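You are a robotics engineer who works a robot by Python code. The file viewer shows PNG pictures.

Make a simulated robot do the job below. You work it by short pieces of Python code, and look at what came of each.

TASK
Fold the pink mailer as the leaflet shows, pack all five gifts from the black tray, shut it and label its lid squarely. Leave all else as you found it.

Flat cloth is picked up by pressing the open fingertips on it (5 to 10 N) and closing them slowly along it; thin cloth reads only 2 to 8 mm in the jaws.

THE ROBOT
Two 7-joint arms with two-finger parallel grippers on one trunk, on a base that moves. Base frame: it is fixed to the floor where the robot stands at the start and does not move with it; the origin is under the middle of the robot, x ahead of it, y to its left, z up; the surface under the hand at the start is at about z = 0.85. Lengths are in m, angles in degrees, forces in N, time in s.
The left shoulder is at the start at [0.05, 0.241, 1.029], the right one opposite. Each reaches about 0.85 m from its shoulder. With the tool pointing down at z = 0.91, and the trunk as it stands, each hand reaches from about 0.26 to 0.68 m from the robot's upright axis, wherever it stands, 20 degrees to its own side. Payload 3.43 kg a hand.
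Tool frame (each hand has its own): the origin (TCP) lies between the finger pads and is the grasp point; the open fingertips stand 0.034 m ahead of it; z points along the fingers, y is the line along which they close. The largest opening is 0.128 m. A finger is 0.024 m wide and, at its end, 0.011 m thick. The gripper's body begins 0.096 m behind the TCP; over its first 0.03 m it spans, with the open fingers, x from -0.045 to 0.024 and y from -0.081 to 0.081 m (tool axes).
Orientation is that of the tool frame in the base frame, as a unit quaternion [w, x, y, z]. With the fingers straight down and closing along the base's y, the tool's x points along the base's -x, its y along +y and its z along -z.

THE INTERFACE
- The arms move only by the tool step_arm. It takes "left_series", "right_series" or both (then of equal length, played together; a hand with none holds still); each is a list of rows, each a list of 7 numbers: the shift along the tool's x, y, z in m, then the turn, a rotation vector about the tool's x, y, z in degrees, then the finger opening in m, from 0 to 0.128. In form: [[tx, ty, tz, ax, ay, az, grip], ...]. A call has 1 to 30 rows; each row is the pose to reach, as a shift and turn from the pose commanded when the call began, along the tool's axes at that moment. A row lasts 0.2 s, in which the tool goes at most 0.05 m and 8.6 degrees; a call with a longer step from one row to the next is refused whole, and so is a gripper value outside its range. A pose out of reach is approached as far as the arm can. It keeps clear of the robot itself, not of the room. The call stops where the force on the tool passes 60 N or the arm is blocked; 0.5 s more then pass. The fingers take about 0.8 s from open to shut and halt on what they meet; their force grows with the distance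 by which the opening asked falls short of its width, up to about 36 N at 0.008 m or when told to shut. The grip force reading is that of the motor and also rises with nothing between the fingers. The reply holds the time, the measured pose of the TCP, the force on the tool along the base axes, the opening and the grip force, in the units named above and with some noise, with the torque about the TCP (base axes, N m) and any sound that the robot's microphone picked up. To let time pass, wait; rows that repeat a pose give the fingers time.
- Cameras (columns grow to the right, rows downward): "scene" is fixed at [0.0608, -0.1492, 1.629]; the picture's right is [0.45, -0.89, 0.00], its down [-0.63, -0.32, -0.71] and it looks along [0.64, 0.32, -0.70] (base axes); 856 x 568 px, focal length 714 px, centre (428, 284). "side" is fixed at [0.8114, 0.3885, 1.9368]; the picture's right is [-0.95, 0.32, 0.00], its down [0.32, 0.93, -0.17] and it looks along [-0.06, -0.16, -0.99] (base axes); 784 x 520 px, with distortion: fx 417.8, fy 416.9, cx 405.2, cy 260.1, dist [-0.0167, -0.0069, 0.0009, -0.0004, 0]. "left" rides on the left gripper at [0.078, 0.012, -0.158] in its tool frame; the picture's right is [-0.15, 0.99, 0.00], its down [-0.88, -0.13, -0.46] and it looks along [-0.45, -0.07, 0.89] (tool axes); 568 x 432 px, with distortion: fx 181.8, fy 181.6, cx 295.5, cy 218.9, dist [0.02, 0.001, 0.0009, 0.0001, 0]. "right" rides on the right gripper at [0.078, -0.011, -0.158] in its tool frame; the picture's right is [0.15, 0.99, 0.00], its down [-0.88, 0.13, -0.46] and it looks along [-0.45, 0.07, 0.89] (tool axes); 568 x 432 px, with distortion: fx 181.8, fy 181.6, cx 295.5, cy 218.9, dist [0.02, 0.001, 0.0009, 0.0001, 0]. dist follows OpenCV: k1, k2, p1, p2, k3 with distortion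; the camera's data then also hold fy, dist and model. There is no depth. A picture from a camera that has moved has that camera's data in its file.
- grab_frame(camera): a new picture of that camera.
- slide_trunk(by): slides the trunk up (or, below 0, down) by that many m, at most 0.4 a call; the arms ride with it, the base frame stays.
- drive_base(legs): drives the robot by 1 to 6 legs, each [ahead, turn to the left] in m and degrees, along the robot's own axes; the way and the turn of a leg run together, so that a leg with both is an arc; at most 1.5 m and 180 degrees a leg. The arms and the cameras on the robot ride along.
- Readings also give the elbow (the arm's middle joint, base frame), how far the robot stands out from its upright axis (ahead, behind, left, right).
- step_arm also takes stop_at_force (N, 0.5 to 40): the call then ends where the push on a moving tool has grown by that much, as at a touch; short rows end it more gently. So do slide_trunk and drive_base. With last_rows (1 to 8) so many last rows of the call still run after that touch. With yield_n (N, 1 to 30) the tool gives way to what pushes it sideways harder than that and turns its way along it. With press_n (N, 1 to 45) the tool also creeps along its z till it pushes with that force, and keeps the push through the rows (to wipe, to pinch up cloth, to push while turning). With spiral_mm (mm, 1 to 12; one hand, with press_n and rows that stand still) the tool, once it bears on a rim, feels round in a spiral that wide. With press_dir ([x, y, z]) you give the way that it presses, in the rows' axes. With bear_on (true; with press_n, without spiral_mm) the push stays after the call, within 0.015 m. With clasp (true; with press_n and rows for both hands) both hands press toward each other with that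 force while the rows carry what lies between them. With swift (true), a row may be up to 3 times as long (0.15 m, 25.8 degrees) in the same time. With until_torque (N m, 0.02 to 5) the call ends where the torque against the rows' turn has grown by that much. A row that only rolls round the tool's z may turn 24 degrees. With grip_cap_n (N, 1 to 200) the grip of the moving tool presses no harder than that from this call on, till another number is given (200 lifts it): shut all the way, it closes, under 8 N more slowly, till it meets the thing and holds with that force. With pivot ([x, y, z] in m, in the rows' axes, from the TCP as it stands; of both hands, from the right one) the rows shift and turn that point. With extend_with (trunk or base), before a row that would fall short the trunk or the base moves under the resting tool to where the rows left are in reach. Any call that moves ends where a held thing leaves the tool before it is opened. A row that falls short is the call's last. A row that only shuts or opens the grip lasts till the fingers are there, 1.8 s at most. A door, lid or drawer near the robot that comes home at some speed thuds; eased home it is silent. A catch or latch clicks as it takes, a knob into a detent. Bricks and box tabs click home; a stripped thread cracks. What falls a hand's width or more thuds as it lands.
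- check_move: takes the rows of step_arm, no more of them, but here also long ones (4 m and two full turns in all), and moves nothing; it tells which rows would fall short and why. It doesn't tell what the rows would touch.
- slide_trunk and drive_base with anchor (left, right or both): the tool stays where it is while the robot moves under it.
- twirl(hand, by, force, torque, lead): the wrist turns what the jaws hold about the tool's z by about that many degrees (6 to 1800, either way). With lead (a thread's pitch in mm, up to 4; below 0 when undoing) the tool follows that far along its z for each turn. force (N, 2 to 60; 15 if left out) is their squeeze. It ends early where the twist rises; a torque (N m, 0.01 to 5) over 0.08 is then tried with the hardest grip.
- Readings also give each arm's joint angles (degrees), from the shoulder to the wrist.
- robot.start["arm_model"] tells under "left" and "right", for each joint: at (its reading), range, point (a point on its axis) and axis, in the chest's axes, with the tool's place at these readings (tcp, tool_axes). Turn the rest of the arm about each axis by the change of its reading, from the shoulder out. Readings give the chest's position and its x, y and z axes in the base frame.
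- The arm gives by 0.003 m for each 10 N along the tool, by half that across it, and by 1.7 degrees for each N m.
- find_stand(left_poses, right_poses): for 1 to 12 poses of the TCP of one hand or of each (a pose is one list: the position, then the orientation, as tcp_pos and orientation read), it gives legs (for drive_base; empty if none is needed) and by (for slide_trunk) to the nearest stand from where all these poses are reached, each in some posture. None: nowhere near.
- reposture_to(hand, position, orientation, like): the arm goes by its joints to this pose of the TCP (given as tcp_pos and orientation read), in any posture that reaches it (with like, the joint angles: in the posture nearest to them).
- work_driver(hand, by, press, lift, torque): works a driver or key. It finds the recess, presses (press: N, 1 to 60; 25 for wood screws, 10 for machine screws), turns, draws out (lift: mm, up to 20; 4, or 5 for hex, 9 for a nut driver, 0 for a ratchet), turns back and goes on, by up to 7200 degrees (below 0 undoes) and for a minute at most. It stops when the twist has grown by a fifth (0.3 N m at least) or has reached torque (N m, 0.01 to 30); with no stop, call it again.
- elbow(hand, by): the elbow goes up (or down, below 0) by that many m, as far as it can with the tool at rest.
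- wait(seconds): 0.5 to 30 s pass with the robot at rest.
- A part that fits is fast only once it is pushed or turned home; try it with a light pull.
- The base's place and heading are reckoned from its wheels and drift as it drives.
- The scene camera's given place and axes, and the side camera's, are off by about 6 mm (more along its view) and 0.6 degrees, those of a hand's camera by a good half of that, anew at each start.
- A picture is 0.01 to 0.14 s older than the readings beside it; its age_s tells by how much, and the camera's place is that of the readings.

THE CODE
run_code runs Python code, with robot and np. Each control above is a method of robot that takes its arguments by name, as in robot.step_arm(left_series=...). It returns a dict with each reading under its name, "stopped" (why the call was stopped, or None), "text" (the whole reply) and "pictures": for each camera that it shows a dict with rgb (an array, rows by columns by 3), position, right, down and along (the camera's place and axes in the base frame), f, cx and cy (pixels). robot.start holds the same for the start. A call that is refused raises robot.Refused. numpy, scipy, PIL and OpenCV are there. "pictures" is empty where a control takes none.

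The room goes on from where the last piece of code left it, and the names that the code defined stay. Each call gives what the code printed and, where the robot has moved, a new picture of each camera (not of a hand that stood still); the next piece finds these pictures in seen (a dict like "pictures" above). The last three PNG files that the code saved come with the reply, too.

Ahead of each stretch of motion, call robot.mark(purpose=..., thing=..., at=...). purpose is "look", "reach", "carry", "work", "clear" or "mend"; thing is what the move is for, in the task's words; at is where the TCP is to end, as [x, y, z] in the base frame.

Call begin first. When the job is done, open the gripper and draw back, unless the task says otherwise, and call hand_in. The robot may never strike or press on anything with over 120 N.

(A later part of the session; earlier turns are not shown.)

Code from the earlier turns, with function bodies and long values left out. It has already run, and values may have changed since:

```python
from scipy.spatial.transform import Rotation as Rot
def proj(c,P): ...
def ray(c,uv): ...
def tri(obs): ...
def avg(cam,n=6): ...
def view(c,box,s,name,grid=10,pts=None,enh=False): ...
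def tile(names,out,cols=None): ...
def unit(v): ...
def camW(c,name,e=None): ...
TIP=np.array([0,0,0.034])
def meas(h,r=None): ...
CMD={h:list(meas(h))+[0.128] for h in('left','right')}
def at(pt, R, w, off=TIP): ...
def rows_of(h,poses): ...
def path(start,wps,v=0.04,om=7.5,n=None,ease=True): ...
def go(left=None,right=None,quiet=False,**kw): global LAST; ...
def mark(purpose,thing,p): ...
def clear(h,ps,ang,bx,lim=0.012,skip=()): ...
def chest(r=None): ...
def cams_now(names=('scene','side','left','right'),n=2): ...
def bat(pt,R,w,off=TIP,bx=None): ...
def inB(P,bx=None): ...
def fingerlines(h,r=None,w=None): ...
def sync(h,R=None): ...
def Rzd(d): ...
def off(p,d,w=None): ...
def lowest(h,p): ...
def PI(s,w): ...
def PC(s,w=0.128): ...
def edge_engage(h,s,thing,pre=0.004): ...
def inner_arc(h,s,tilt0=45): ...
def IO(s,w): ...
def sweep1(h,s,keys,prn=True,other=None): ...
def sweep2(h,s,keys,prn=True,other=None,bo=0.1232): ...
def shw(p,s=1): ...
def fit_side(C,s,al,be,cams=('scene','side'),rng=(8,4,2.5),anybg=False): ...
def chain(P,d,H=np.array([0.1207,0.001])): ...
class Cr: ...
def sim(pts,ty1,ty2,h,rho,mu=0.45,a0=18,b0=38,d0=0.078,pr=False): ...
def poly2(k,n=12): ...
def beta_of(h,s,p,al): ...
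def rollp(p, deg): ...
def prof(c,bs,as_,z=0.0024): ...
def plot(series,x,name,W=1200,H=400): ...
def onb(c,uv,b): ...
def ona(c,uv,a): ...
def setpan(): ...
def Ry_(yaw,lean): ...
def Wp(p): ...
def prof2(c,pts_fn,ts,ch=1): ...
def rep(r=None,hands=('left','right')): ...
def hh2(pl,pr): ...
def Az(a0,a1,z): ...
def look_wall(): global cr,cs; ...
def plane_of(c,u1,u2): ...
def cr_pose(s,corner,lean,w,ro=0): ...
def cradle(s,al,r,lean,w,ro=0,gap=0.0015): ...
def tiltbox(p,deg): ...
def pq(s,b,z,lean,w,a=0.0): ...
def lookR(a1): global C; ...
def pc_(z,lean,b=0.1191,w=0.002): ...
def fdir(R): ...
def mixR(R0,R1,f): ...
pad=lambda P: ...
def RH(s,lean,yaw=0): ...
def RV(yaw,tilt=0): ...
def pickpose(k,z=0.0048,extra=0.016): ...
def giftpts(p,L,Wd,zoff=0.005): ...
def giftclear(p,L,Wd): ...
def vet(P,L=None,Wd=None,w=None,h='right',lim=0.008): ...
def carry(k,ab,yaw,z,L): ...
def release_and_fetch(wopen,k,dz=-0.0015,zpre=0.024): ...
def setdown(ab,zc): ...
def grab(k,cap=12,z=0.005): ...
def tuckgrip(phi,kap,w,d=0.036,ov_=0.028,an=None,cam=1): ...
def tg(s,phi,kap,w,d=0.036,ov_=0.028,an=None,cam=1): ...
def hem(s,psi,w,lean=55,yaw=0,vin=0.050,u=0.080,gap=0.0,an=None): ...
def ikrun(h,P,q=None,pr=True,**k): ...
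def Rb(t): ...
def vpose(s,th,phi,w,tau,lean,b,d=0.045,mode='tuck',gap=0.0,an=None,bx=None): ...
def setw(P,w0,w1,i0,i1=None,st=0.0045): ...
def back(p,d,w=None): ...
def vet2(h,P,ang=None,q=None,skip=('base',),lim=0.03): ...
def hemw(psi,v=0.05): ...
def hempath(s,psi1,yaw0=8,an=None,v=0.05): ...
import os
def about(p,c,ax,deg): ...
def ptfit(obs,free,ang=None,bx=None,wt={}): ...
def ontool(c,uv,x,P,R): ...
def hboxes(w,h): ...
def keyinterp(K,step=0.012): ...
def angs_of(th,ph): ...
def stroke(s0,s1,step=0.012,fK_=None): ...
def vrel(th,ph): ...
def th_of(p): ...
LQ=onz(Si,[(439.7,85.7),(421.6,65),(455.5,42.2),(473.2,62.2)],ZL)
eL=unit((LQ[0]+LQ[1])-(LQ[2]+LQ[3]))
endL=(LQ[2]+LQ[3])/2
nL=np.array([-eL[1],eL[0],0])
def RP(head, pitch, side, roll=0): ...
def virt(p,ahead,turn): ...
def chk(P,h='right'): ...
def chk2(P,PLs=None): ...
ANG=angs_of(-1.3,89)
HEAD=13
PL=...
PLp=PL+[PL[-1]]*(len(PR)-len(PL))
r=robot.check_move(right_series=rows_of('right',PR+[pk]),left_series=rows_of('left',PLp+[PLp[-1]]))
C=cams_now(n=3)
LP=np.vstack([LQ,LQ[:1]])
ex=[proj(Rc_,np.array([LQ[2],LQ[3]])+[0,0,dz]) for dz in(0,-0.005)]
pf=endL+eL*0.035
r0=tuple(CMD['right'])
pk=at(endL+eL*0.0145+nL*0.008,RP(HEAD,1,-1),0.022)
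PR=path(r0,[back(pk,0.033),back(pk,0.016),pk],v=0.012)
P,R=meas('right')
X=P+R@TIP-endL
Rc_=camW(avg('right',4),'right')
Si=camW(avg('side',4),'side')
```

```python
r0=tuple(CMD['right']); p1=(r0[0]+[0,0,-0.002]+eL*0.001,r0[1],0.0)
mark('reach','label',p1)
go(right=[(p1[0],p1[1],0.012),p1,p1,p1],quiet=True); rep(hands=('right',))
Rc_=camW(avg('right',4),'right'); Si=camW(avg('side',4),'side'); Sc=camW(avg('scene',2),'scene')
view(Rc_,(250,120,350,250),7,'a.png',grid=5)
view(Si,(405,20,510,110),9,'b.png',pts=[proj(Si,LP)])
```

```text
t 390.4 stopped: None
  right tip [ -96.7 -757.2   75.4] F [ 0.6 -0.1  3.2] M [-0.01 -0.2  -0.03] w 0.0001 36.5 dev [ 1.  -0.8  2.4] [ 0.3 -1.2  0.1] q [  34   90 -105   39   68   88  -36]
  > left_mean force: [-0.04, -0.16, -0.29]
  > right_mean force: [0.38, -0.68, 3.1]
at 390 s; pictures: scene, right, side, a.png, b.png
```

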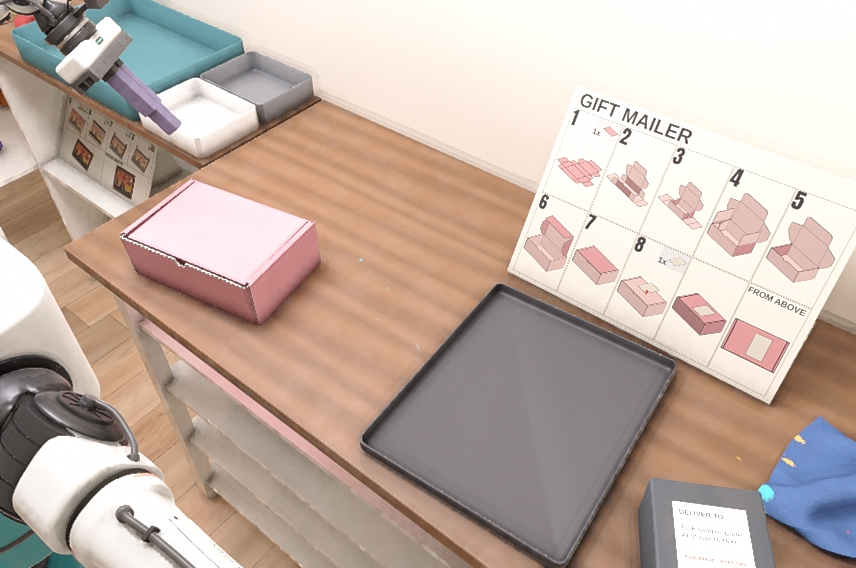

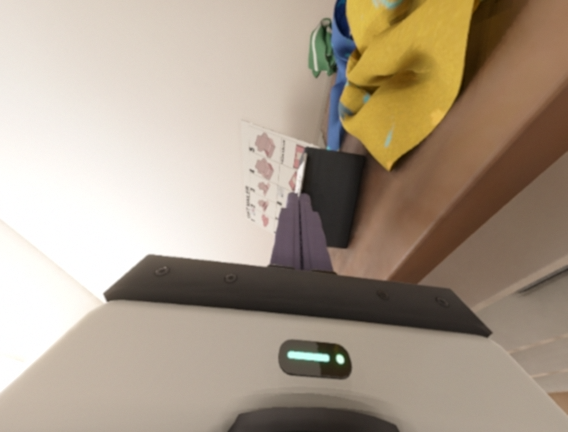

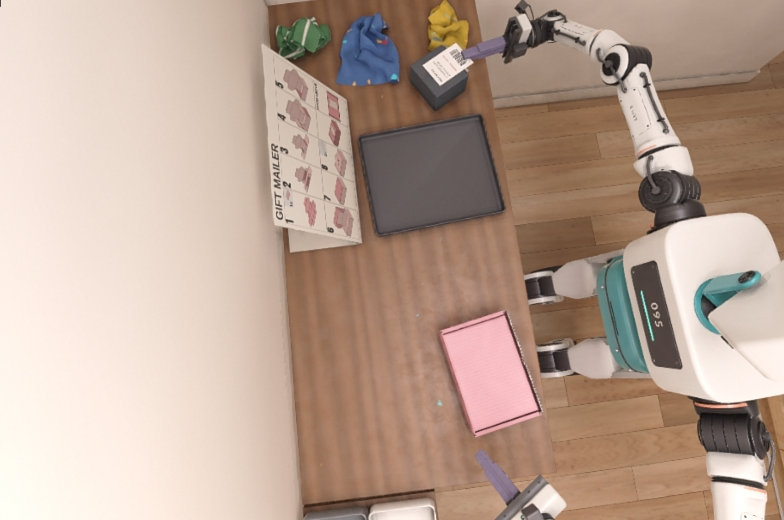

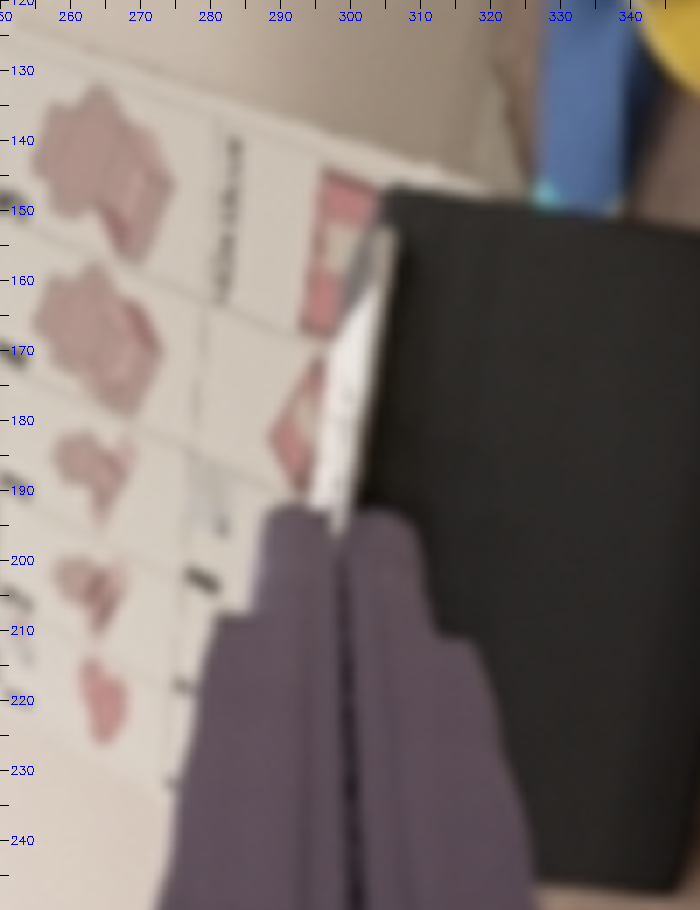

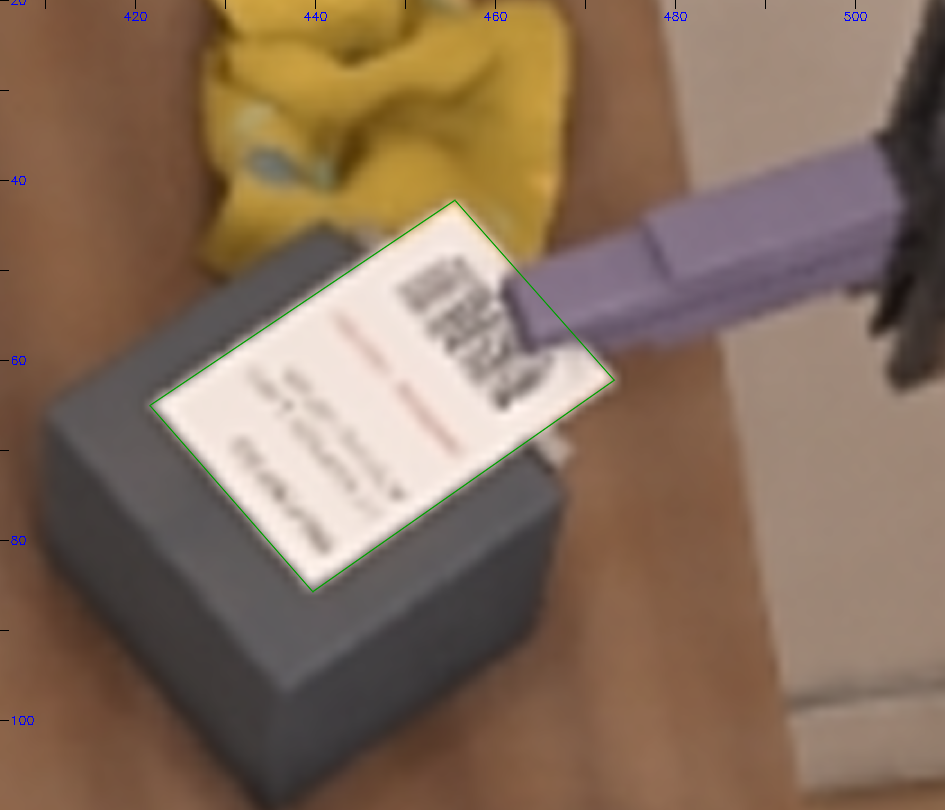

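```python
P,R=meas('right'); LT=(LQ-P)@R; print((LT*1e3).round(1)); LT[:,1]=0
r0=tuple(CMD['right'])
PR=[(r0[0]+[0,0,z]-eL*b,r0[1],0.0) for z,b in((0.003,0.0005),(0.007,0.002),(0.011,0.004),(0.015,0.007),(0.019,0.010),(0.022,0.013))]
mark('carry','label',PR[-1])
go(right=PR,quiet=True,stop_at_force=10); rep(hands=('right',))
Rc_=camW(avg('right',4),'right'); Si=camW(avg('side',6),'side'); Sc=camW(avg('scene',3),'scene')
P,R=meas('right'); LW=LT@R.T+P; LWp=np.vstack([LW,LW[:1]])
view(Rc_,(250,120,380,250),6,'a.png',grid=5,pts=[proj(Rc_,LWp)])
view(Si,(405,15,510,110),9,'b.png',pts=[proj(Si,LWp)])
view(Sc,(625,465,790,568),5,'c.png',pts=[proj(Sc,LWp)])
```

```text
[[-60.2   2.4 119.4]
 [ 14.4   2.4 142.7]
 [ 47.7   1.8  31.6]
 [-25.9   1.8   9.5]]
t 392.0 stopped: None
  right tip [-109.6 -763.1   94.1] F [0.5 0.2 0.1] M [-0.01 -0.    0.01] w 0.0001 35.6 dev [-0.4 -0.4  1.2] [ 0.5 -0.6 -0.1] q [  34   93 -104   41   66   88  -35]
at 392 s; pictures: scene, right, side, a.png, b.png, c.png
```

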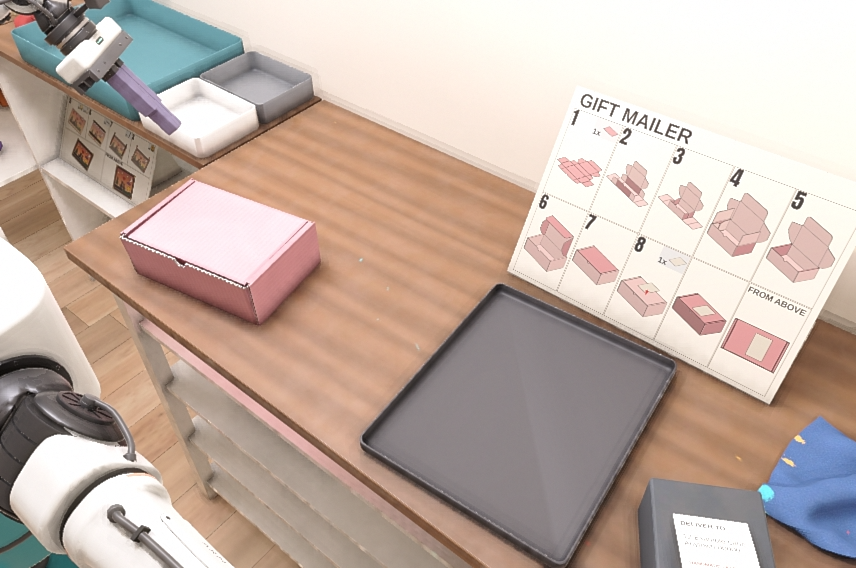

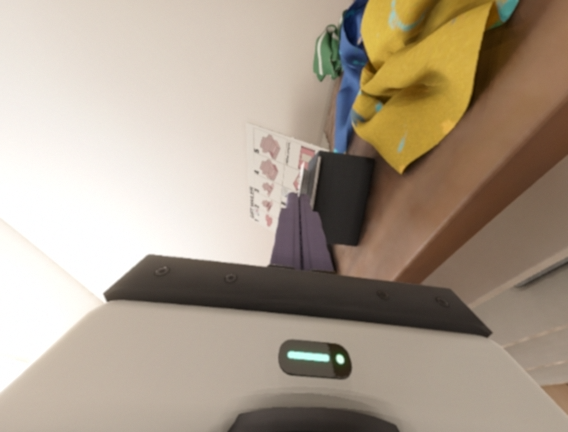

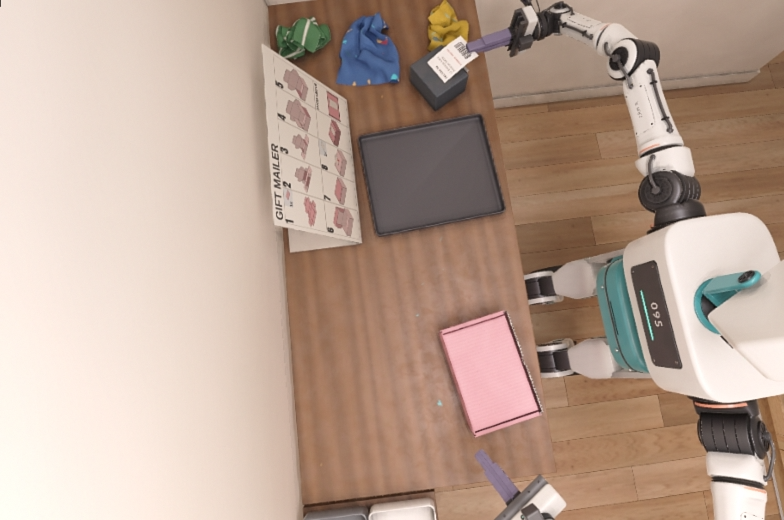

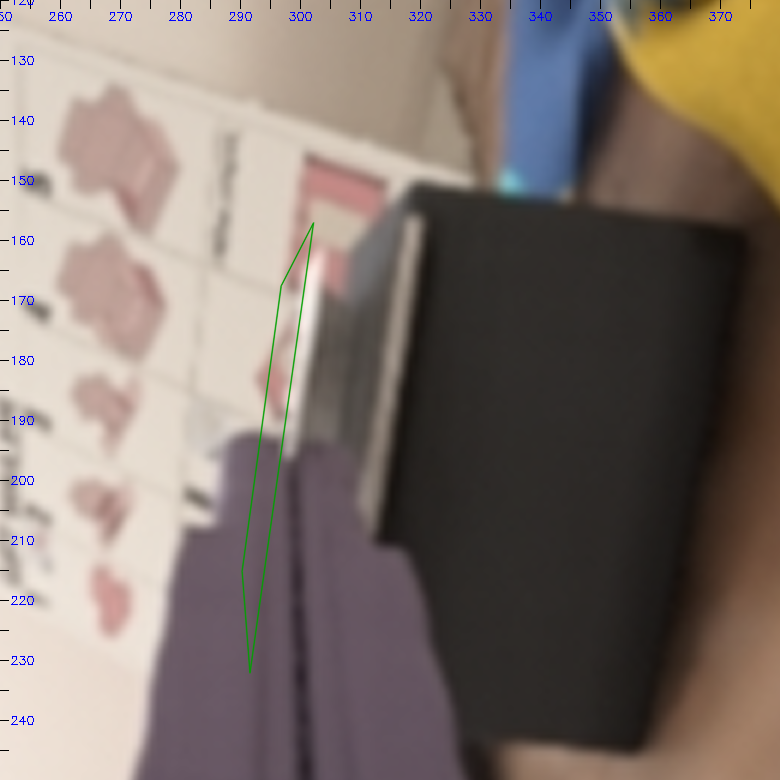

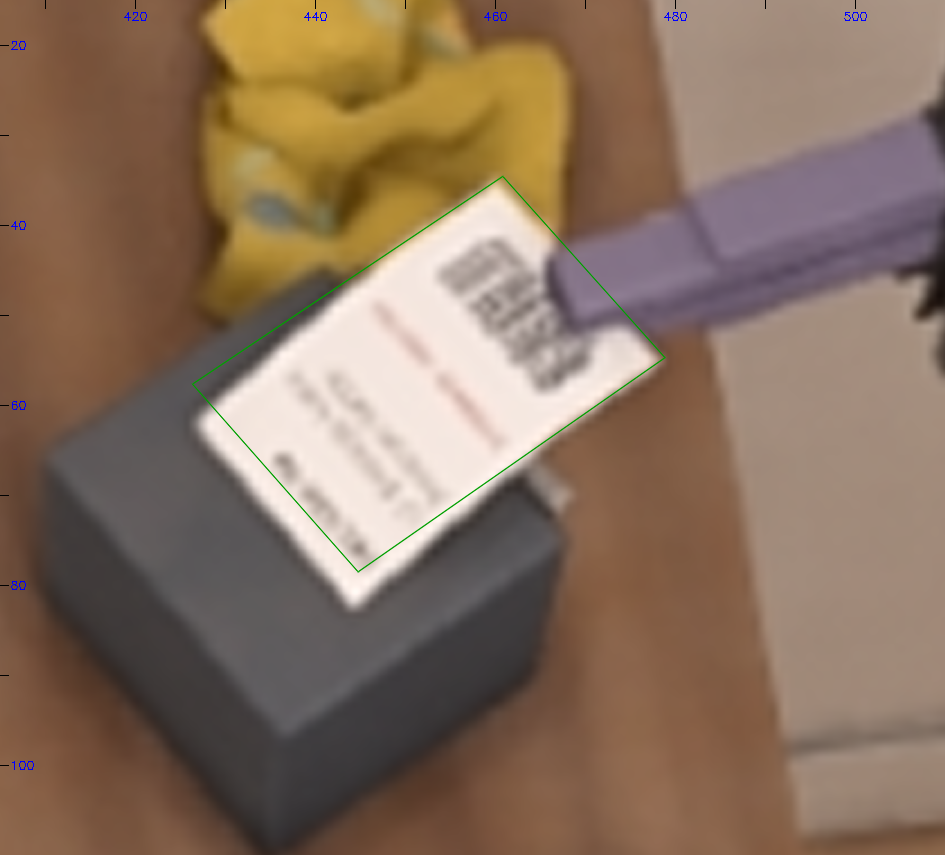

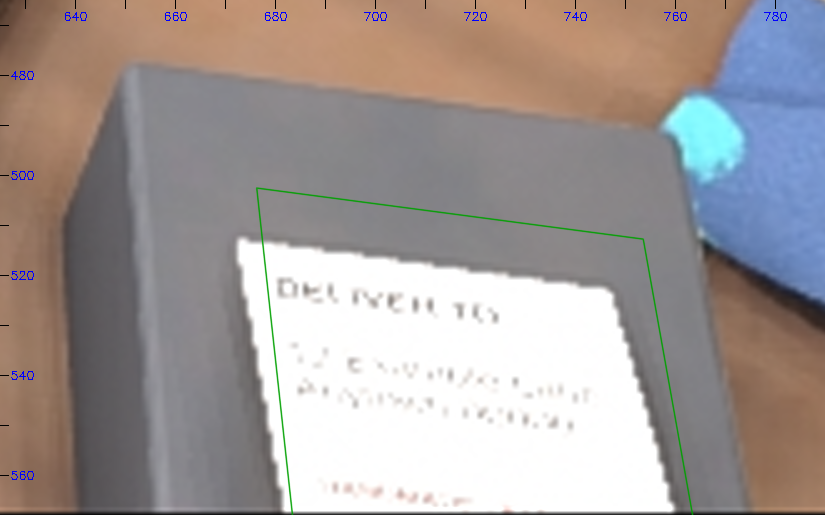

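```python
for u1,u2 in(((672.4,512.6),(444.2,82.8)),((747,523),(426.3,61.8))):
    p,e=tri([(Sc,u1),(Si,u2)]); print((p*1e3).round(1),((p-P)@R*1e3).round(1),np.round(np.array(e)*1e3,1))
r0=tuple(CMD['right'])
up=(r0[0]+[0.004,0.045,0.075],r0[1],0.0)
PR=path(r0,[(r0[0]+[-0.004,0.008,0.035],r0[1],0.0),up],v=0.028)
mark('carry','label',up)
go(right=PR,quiet=True); rep(hands=('right',))
Rc_=camW(avg('right',3),'right'); Si=camW(avg('side',6),'side'); Sc=camW(avg('scene',3),'scene')
P,R=meas('right'); LW=LT@R.T+P; LWp=np.vstack([LW,LW[:1]])
view(Rc_,(250,120,380,250),6,'a.png',grid=5,pts=[proj(Rc_,LWp)])
view(Si,(405,5,510,110),8,'b.png',pts=[proj(Si,LWp)])
view(Sc,(600,420,790,568),5,'c.png',pts=[proj(Sc,LWp)])
```

```text
[ -40.3 -686.    73.8] [-59.5  20.1 119. ] [0. 0.]
[  -1.8 -753.2   74.2] [ 14.6  19.2 141.4] [0.9 0.9]
t 393.7 stopped: None
  right tip [-104.5 -720.   168.7] F [-0.8  0.5  0.1] M [-0.01 -0.03 -0.02] w 0.0001 35.8 dev [ 0.7 -2.4  0.8] [ 0.3 -0.5 -0. ] q [ 37 112 -92  68  55  74 -37]
at 394 s; pictures: scene, right, side, a.png, b.png, c.png
```

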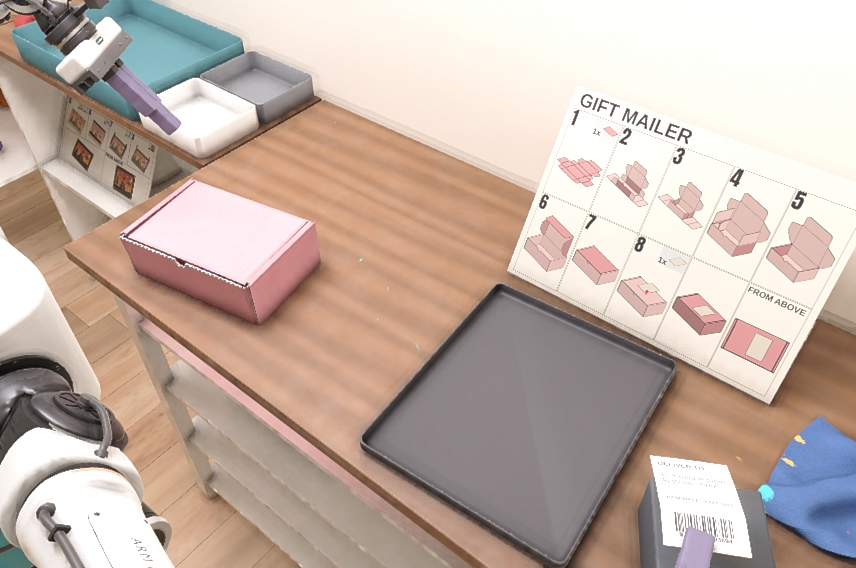

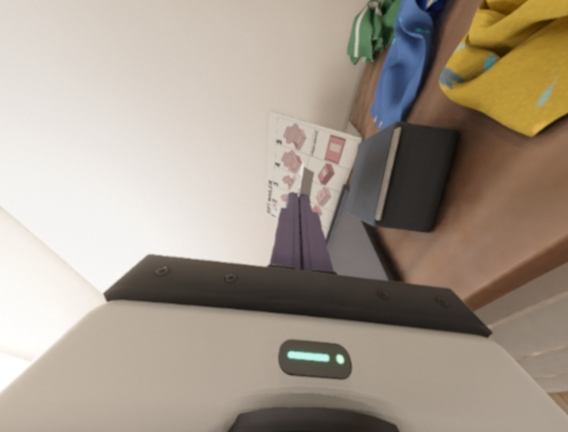

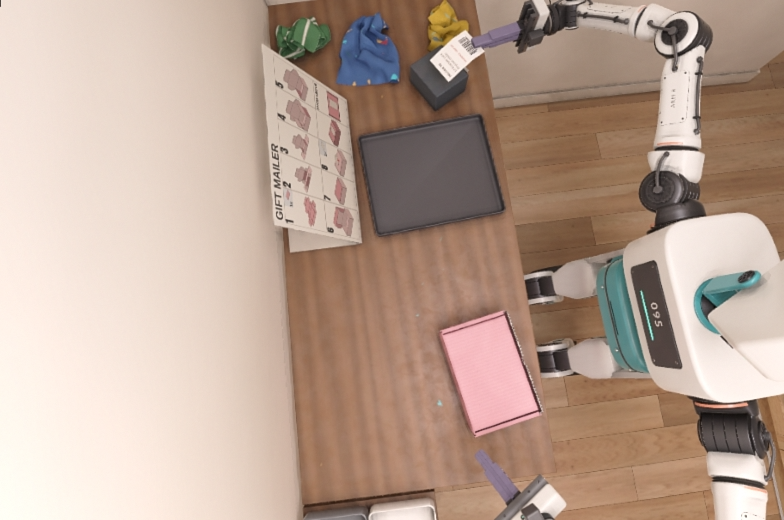

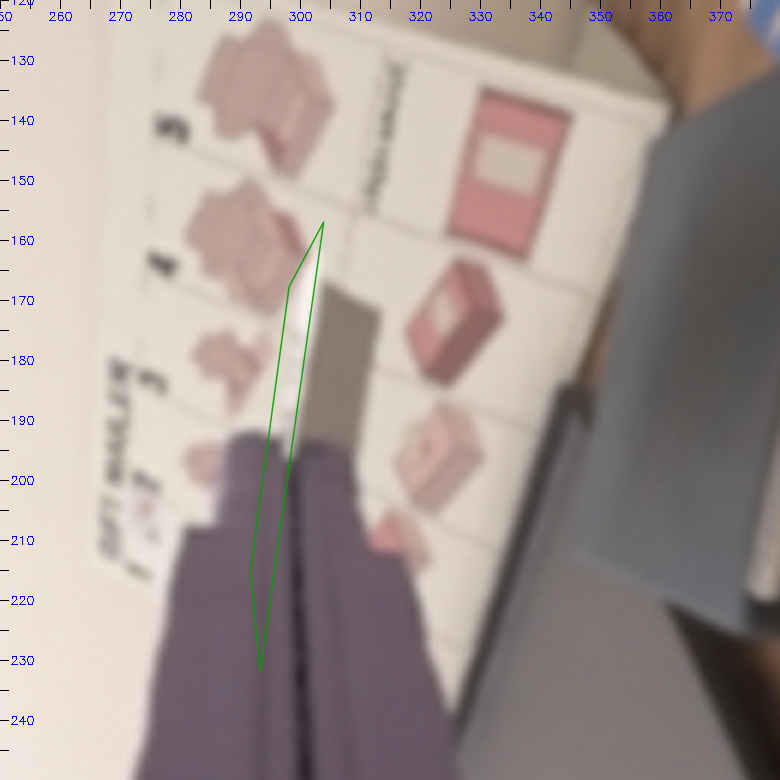

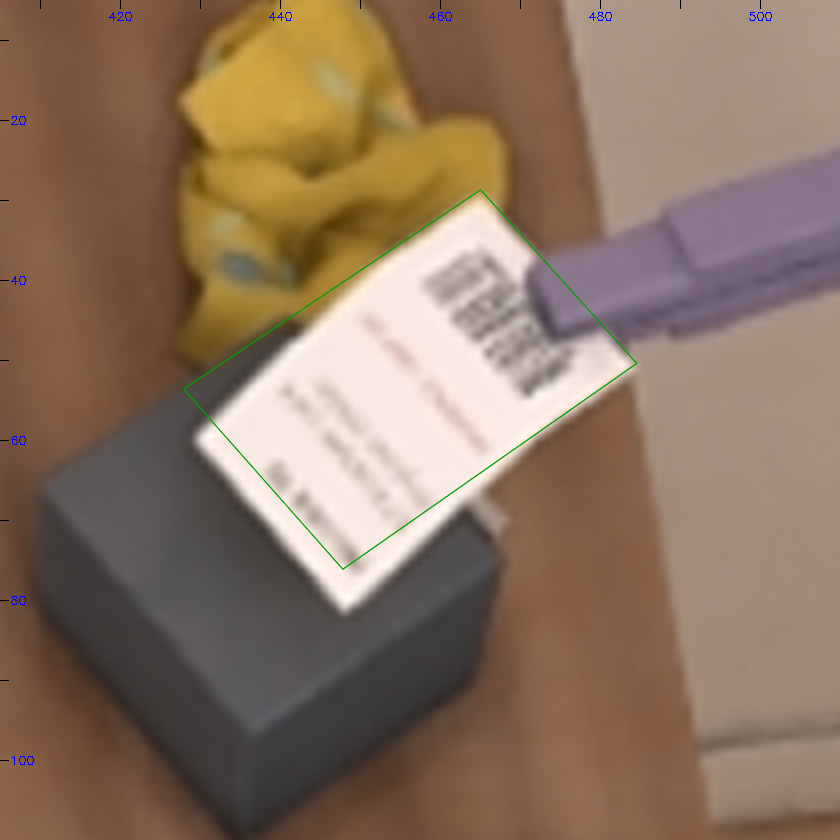

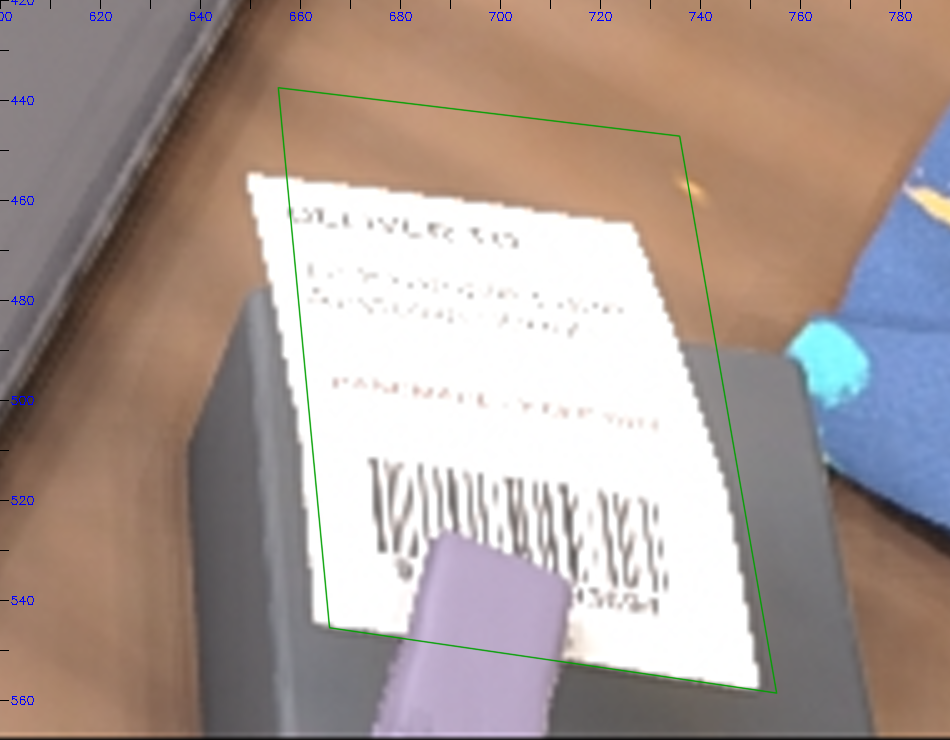

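```python
LD=[]
for u1,u2 in(((649.3,454.6),(448,81.7)),((726.3,465),(429.2,59.8)),((751.8,557.6),(465,29)),((662.7,544.4),(484.5,50.6))):
    p,e=tri([(Sc,u1),(Si,u2)]); LD.append((p-P)@R); print((p*1e3).round(1),((p-P)@R*1e3).round(1),np.round(np.array(e)*1e3,1))
LD=np.array(LD)
view(Sc,(110,170,330,335),4.6,'a.png'); view(Si,(430,300,555,445),6.5,'b.png')
r0=tuple(CMD['right'])
def carrypath(p0,pl,bow=(0.10,-0.03,0.0)):
    hi=(pl[0]+[0,0,0.05],pl[1],0.0)
    return path(p0,[((1-f)*p0[0]+f*hi[0]+np.array(bow)*np.sin(np.pi*f)+[0,0,0.012*np.sin(np.pi*f)],mixR(p0[1],pl[1],f),0.0) for f in(0.2,0.4,0.6,0.8)]+[hi],v=0.04,om=7)
BX=[-0.038,0.066,11.0]
pl=bat((-0.044,-0.014,0.098),RP(HEAD-30.1,3,-1),0.0)
for ah in(-0.16,-0.19):
  for bow in((0.10,-0.03,0),(0.04,0,0),(0,0,0)):
    plv=virt(pl,ah,0); Pv=carrypath(r0,plv,bow)+[plv]
    print(ah,bow,len(Pv),chk(Pv)[:200])
```

```text
[ -38.3 -643.3  142.4] [-59.8  25.9 116. ] [0.5 0.5]
[  -0.4 -710.1  141.9] [ 13.8  26.  137.9] [0.6 0.6]
[ -96.4 -765.1  168.5] [45.8 -0.  31.8] [1. 1.]
[-134.5 -698.5  169.3] [-27.7  -0.4   9.7] [1. 1.]
-0.16 (0.1, -0.03, 0) 24 every row is in reach
-0.16 (0.04, 0, 0) 24 right hand would fall short: row 12, 13, 14, 15, 16, 17, 18, 19, 20, 21, 22, 23 (row 12: joint 4 at its end (1 is at the shoulder); short by 0.009 m and 0.0 degrees; another posture of the arm reaches
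-0.16 (0, 0, 0) 23 right hand would fall short: row 10, 11, 12, 13, 14, 15, 16, 17, 18, 19, 20, 21, 22, 23 (row 10: joint 4 at its end (1 is at the shoulder); short by 0.028 m and 1.0 degrees; another posture of the arm
-0.19 (0.1, -0.03, 0) 24 every row is in reach
-0.19 (0.04, 0, 0) 24 every row is in reach
-0.19 (0, 0, 0) 24 right hand would fall short: row 11, 12, 13, 14, 15, 16, 17, 18, 19, 20, 21, 22, 23, 24 (row 11: joint 4 at its end (1 is at the shoulder); short by 0.034 m and 1.0 degrees; another posture of the arm
at 394 s; pictures: scene, side, a.png, b.png
```

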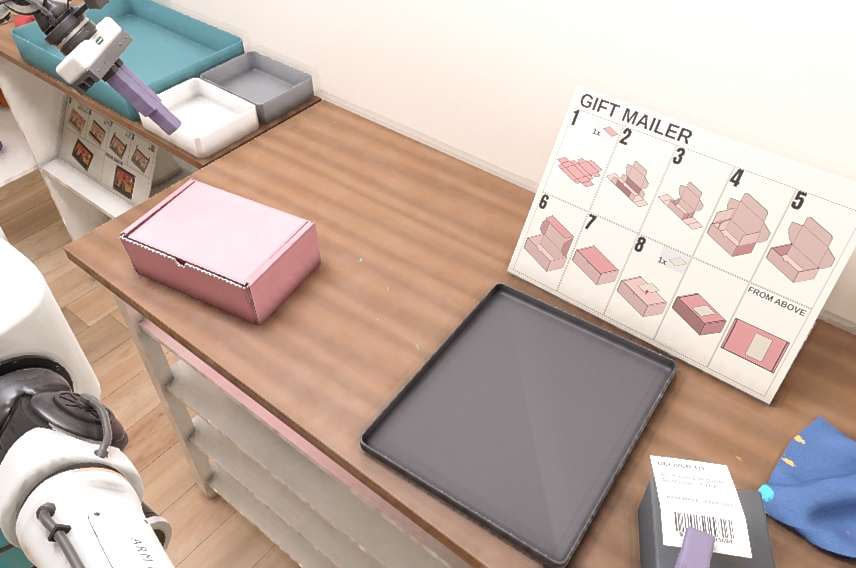

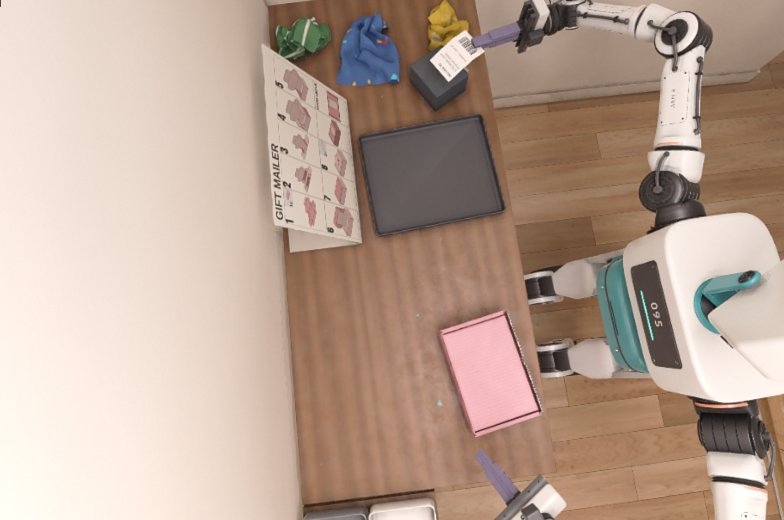

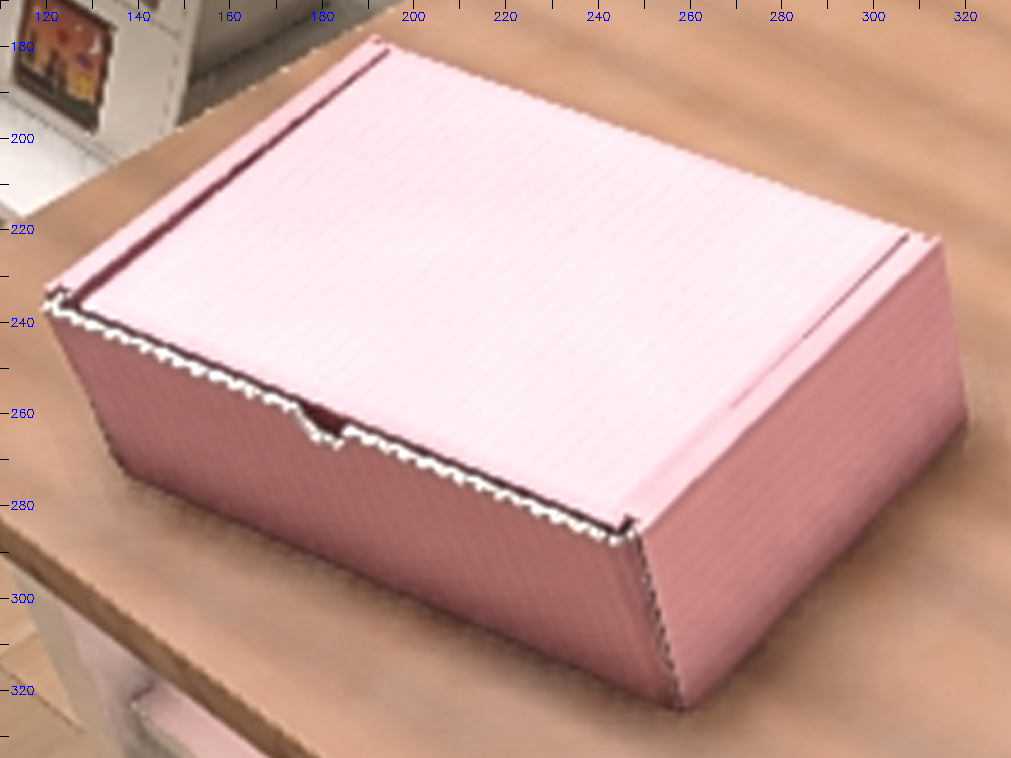

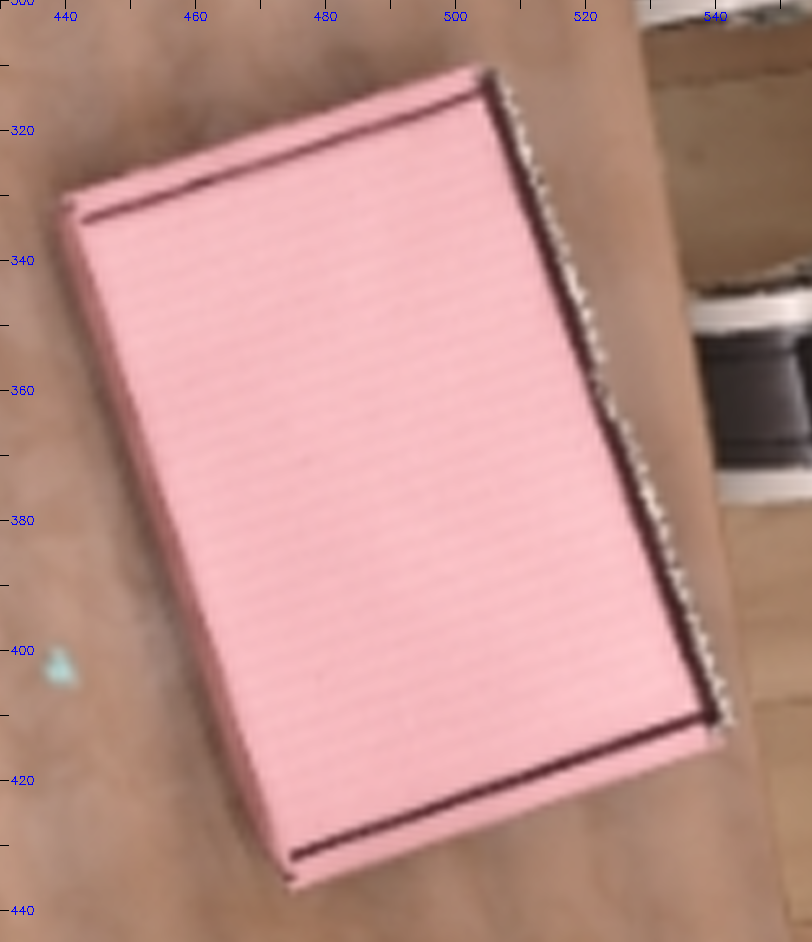

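```python
pL0,pR0=meas('left'),meas('right')
mark('carry','label',(pR0[0]+[-0.17,0,0],))
LAST=robot.drive_base(legs=[[-0.17,0]])
print(LAST['stopped'])
for h,p0 in(('left',pL0),('right',pR0)):
    P,R=meas(h); Q=R@p0[1].T; print(h,((P-p0[0])*1e3).round(1),np.degrees(Rot.from_matrix(Q).as_rotvec()).round(2))
c_,Rc=chest(); print(c_,np.degrees(np.arctan2(Rc[1,0],Rc[0,0])))
dyaw=np.degrees(np.arctan2(Rc[1,0],Rc[0,0]))-np.degrees(np.arctan2(0.023,1))
for h in('left','right'):
    CMD[h][1]=Rzd(dyaw)@CMD[h][1]; sync(h)
rep()
```

```text
None
left [-171.7   -4.6    2. ] [0. 0. 0.]
right [-173.9   -2.8    1.8] [ 0.09 -0.16 -0.06]
[-0.6633 -0.0293  0.2565] 1.3066454057375632
t 395.0 stopped: None
  left tip [-151.3  212.6  172.9] F [-0.4 -0.4  0.8] M [-0.01 -0.05  0.03] w 0.0 25.0 dev [0. 0. 0.] [-0.8 -0.1 -0. ] q [ 131   63 -117  100  -56   64  -25]
  right tip [-278.4 -722.9  170.6] F [-1.   0.4 -0.1] M [-0.03  0.   -0.04] w 0.0001 36.1 dev [0. 0. 0.] [ 0.4 -0.7 -0.1] q [ 37 112 -92  68  55  74 -37]
at 395 s; pictures: scene, right, left, side
```

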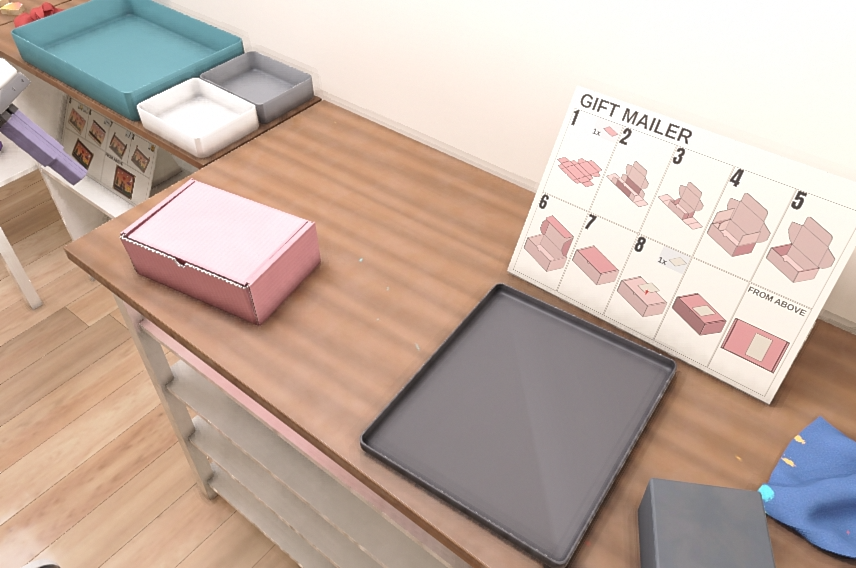

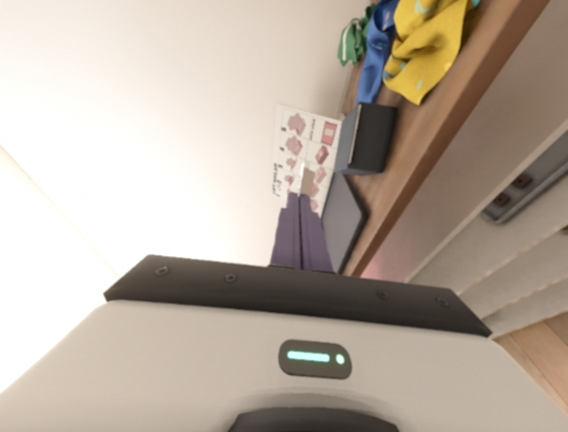

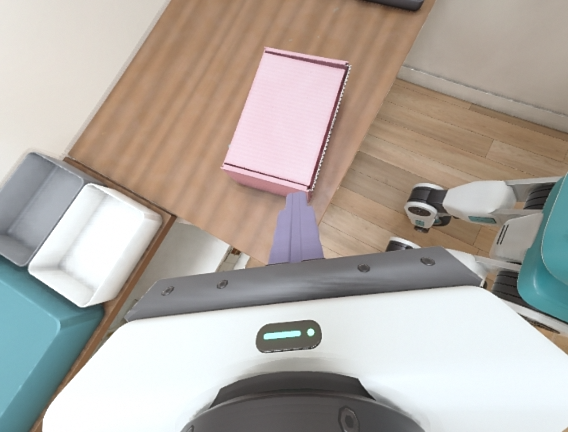

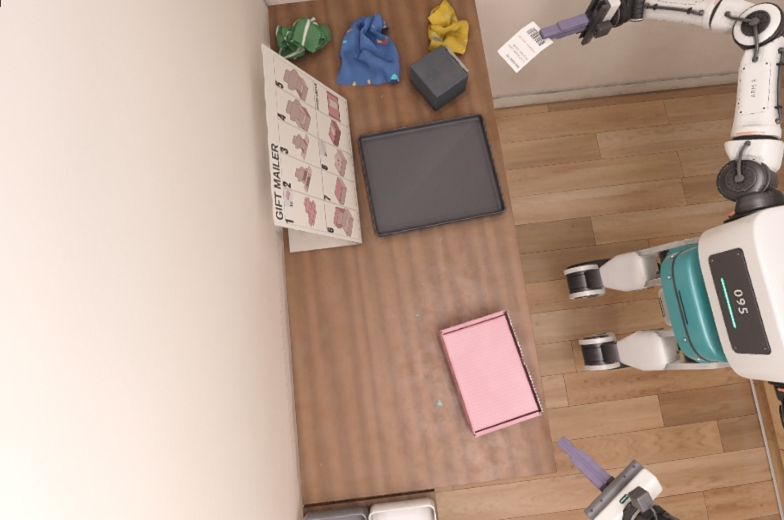

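```python
C=cams_now(n=4); Sc,Si,Lc,Rc_=C['scene'],C['side'],C['left'],C['right']
LC=[]
for nm,u1,u2 in(('BL',(194.8,180.7),(474.6,431.1)),('BR',(307.4,221.1),(442.5,334.3)),('FR',(244.8,283.7),(504,314.9)),('FL',(127.4,236.1),(537.7,409.2))):
    p,e=tri([(Sc,u1),(Si,u2)]); LC.append(p); print(nm,(p*1e3).round(1),np.round(np.array(e)*1e3,1))
LC=np.array(LC); cen=LC.mean(0); eb=unit(LC[0]+LC[3]-LC[1]-LC[2]); ea=unit(LC[0]+LC[1]-LC[2]-LC[3])
print(cen,np.degrees(np.arctan2(-eb[0],eb[1])),np.degrees(np.arctan2(ea[1],ea[0])),np.linalg.norm(LC-np.roll(LC,1,0),axis=1))
LCp=np.vstack([LC,LC[:1]])
view(Lc,(205,35,365,215),5,'a.png',pts=[proj(Lc,LCp)])
P,R=meas('right'); LW=LD@R.T+P
view(Si,(485,0,600,85),7,'b.png',pts=[proj(Si,np.vstack([LW,LW[:1]]))]+[proj(Si,e) for e in fingerlines('right')])
view(Sc,(20,120,120,200),7,'c.png',pts=[proj(Sc,e) for e in fingerlines('left')])
```

```text
BL [ 14.4 190.1  84.5] [0.2 0.2]
BR [ 56.6 -32.8  83.6] [0.3 0.3]
FR [-94.6 -60.1  79.8] [0.2 0.2]
FL [-136.6  161.9   79.6] [0. 0.]
[-0.0401  0.0648  0.0819] 10.713002271642399 10.404327258932131 [0.1537 0.2268 0.1537 0.2259]
at 395 s; pictures: a.png, b.png, c.png
```

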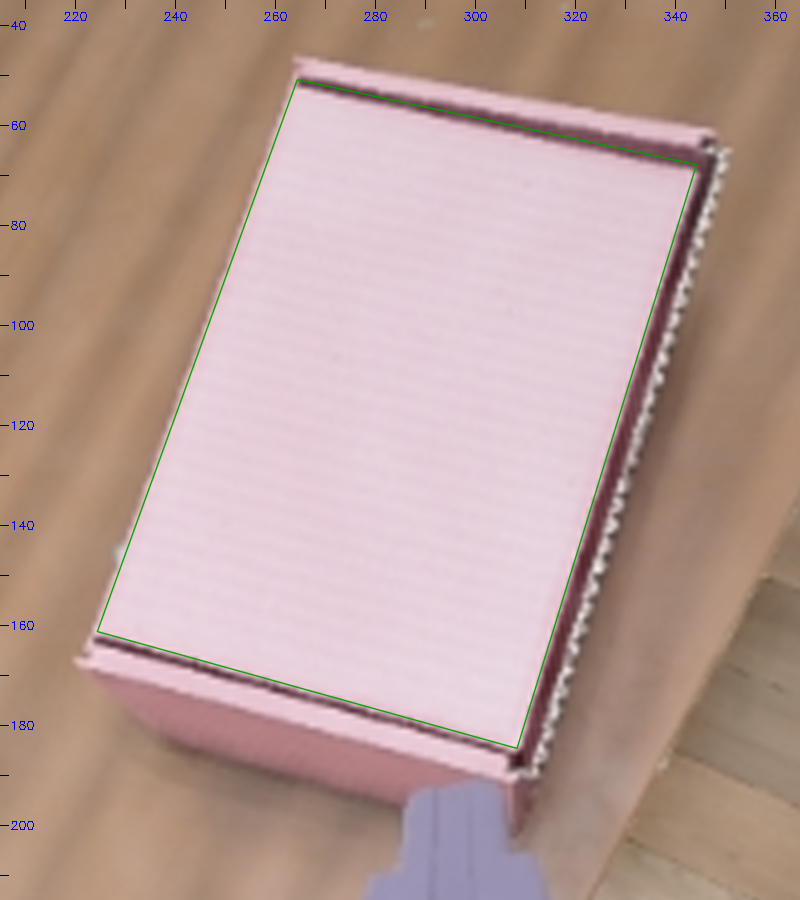

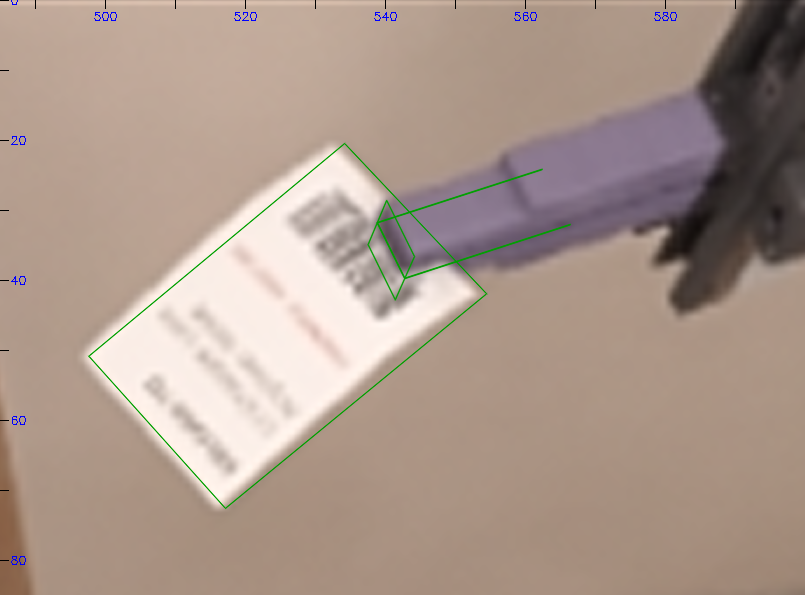

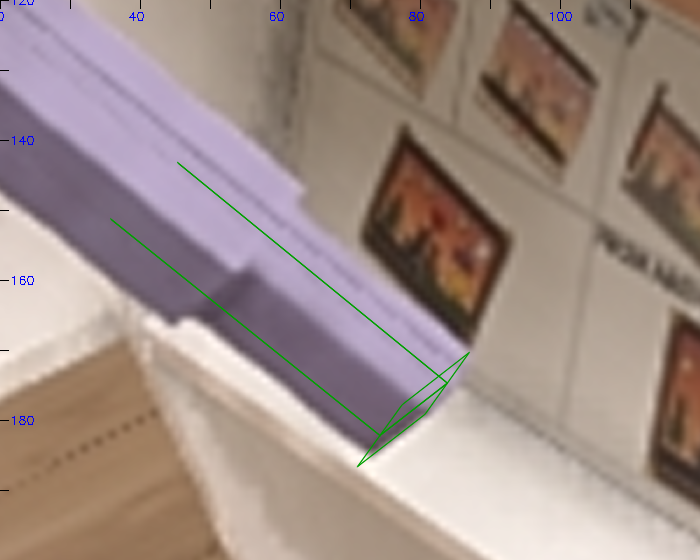

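```python
BX=[-0.0401,0.0648,10.6]
NT=(LD[2]+LD[3])/2; NT[1]=0; FT=(LD[0]+LD[1])/2
LB=-0.019
def lpose(a,z,pitch,b=None,yaw=0,w=0.0):
    R=Rzd(yaw)@Rot.from_rotvec([0,np.radians(pitch),0]).as_matrix()@RP(-16.7,0,-1)
    return bat((a,LB if b is None else b,z),R,w,off=NT)
hov=lpose(-0.053,0.128,0); fin=lpose(-0.0557,0.098,6)
r0=tuple(CMD['right'])
hi=off(hov,(0,-0.03,0.022))
def carry2(bow):
    return path(r0,[((1-f)*r0[0]+f*hi[0]+np.array(bow)*np.sin(np.pi*f)+[0,0,0.012*np.sin(np.pi*f)],mixR(r0[1],hov[1],f),0.0) for f in(0.2,0.4,0.6,0.8)]+[hi,hov],v=0.04,om=7)
PR=carry2((0.08,-0.025,0))
l0=tuple(CMD['left']); RL=l0[1]; EDGE=np.array([-0.012,0,0.034])
Lh=at(Wp((0.036,0.075,0.125)),RL,0.0,off=EDGE)
PL=path(l0,[Lh],v=0.025); PL=[l0]*(len(PR)-len(PL))+PL
Lp=at(Wp((0.038,LB,0.083)),RL,0.0,off=EDGE)
r=robot.check_move(right_series=rows_of('right',PR+[fin,fin]),left_series=rows_of('left',PL+[PL[-1],Lp])); print(len(PR),r['text'])
print('hands',min(hh2(a,b) for a,b in zip(PL,PR)),hh2(Lp,fin),'lowest',min(lowest('right',p) for p in PR),lowest('right',fin))
print([ (round(float(inB(FT@p[1].T+p[0])[1]),3),round(float((FT@p[1].T+p[0])[2]),3)) for p in PR[-9:]])
print(clear('right',fin,ANG,BX,lim=0.03,skip=('base',)))
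```

```text
23 every row is in reach
hands 88 50 lowest 45 26
[(-0.273, 0.139), (-0.237, 0.137), (-0.2, 0.135), (-0.162, 0.133), (-0.123, 0.131), (-0.086, 0.129), (-0.051, 0.124), (-0.027, 0.109), (-0.019, 0.102)]
[('front', 'fin+', 0.3), ('lid', 'tip+', 3.7), ('front', 'tip+', 5.3), ('lid', 'fin+', 6.2), ('tuck', 'fin+', 6.3), ('tuck', 'tip+', 8.2)]
at 395 s; pictures: scene, side
```

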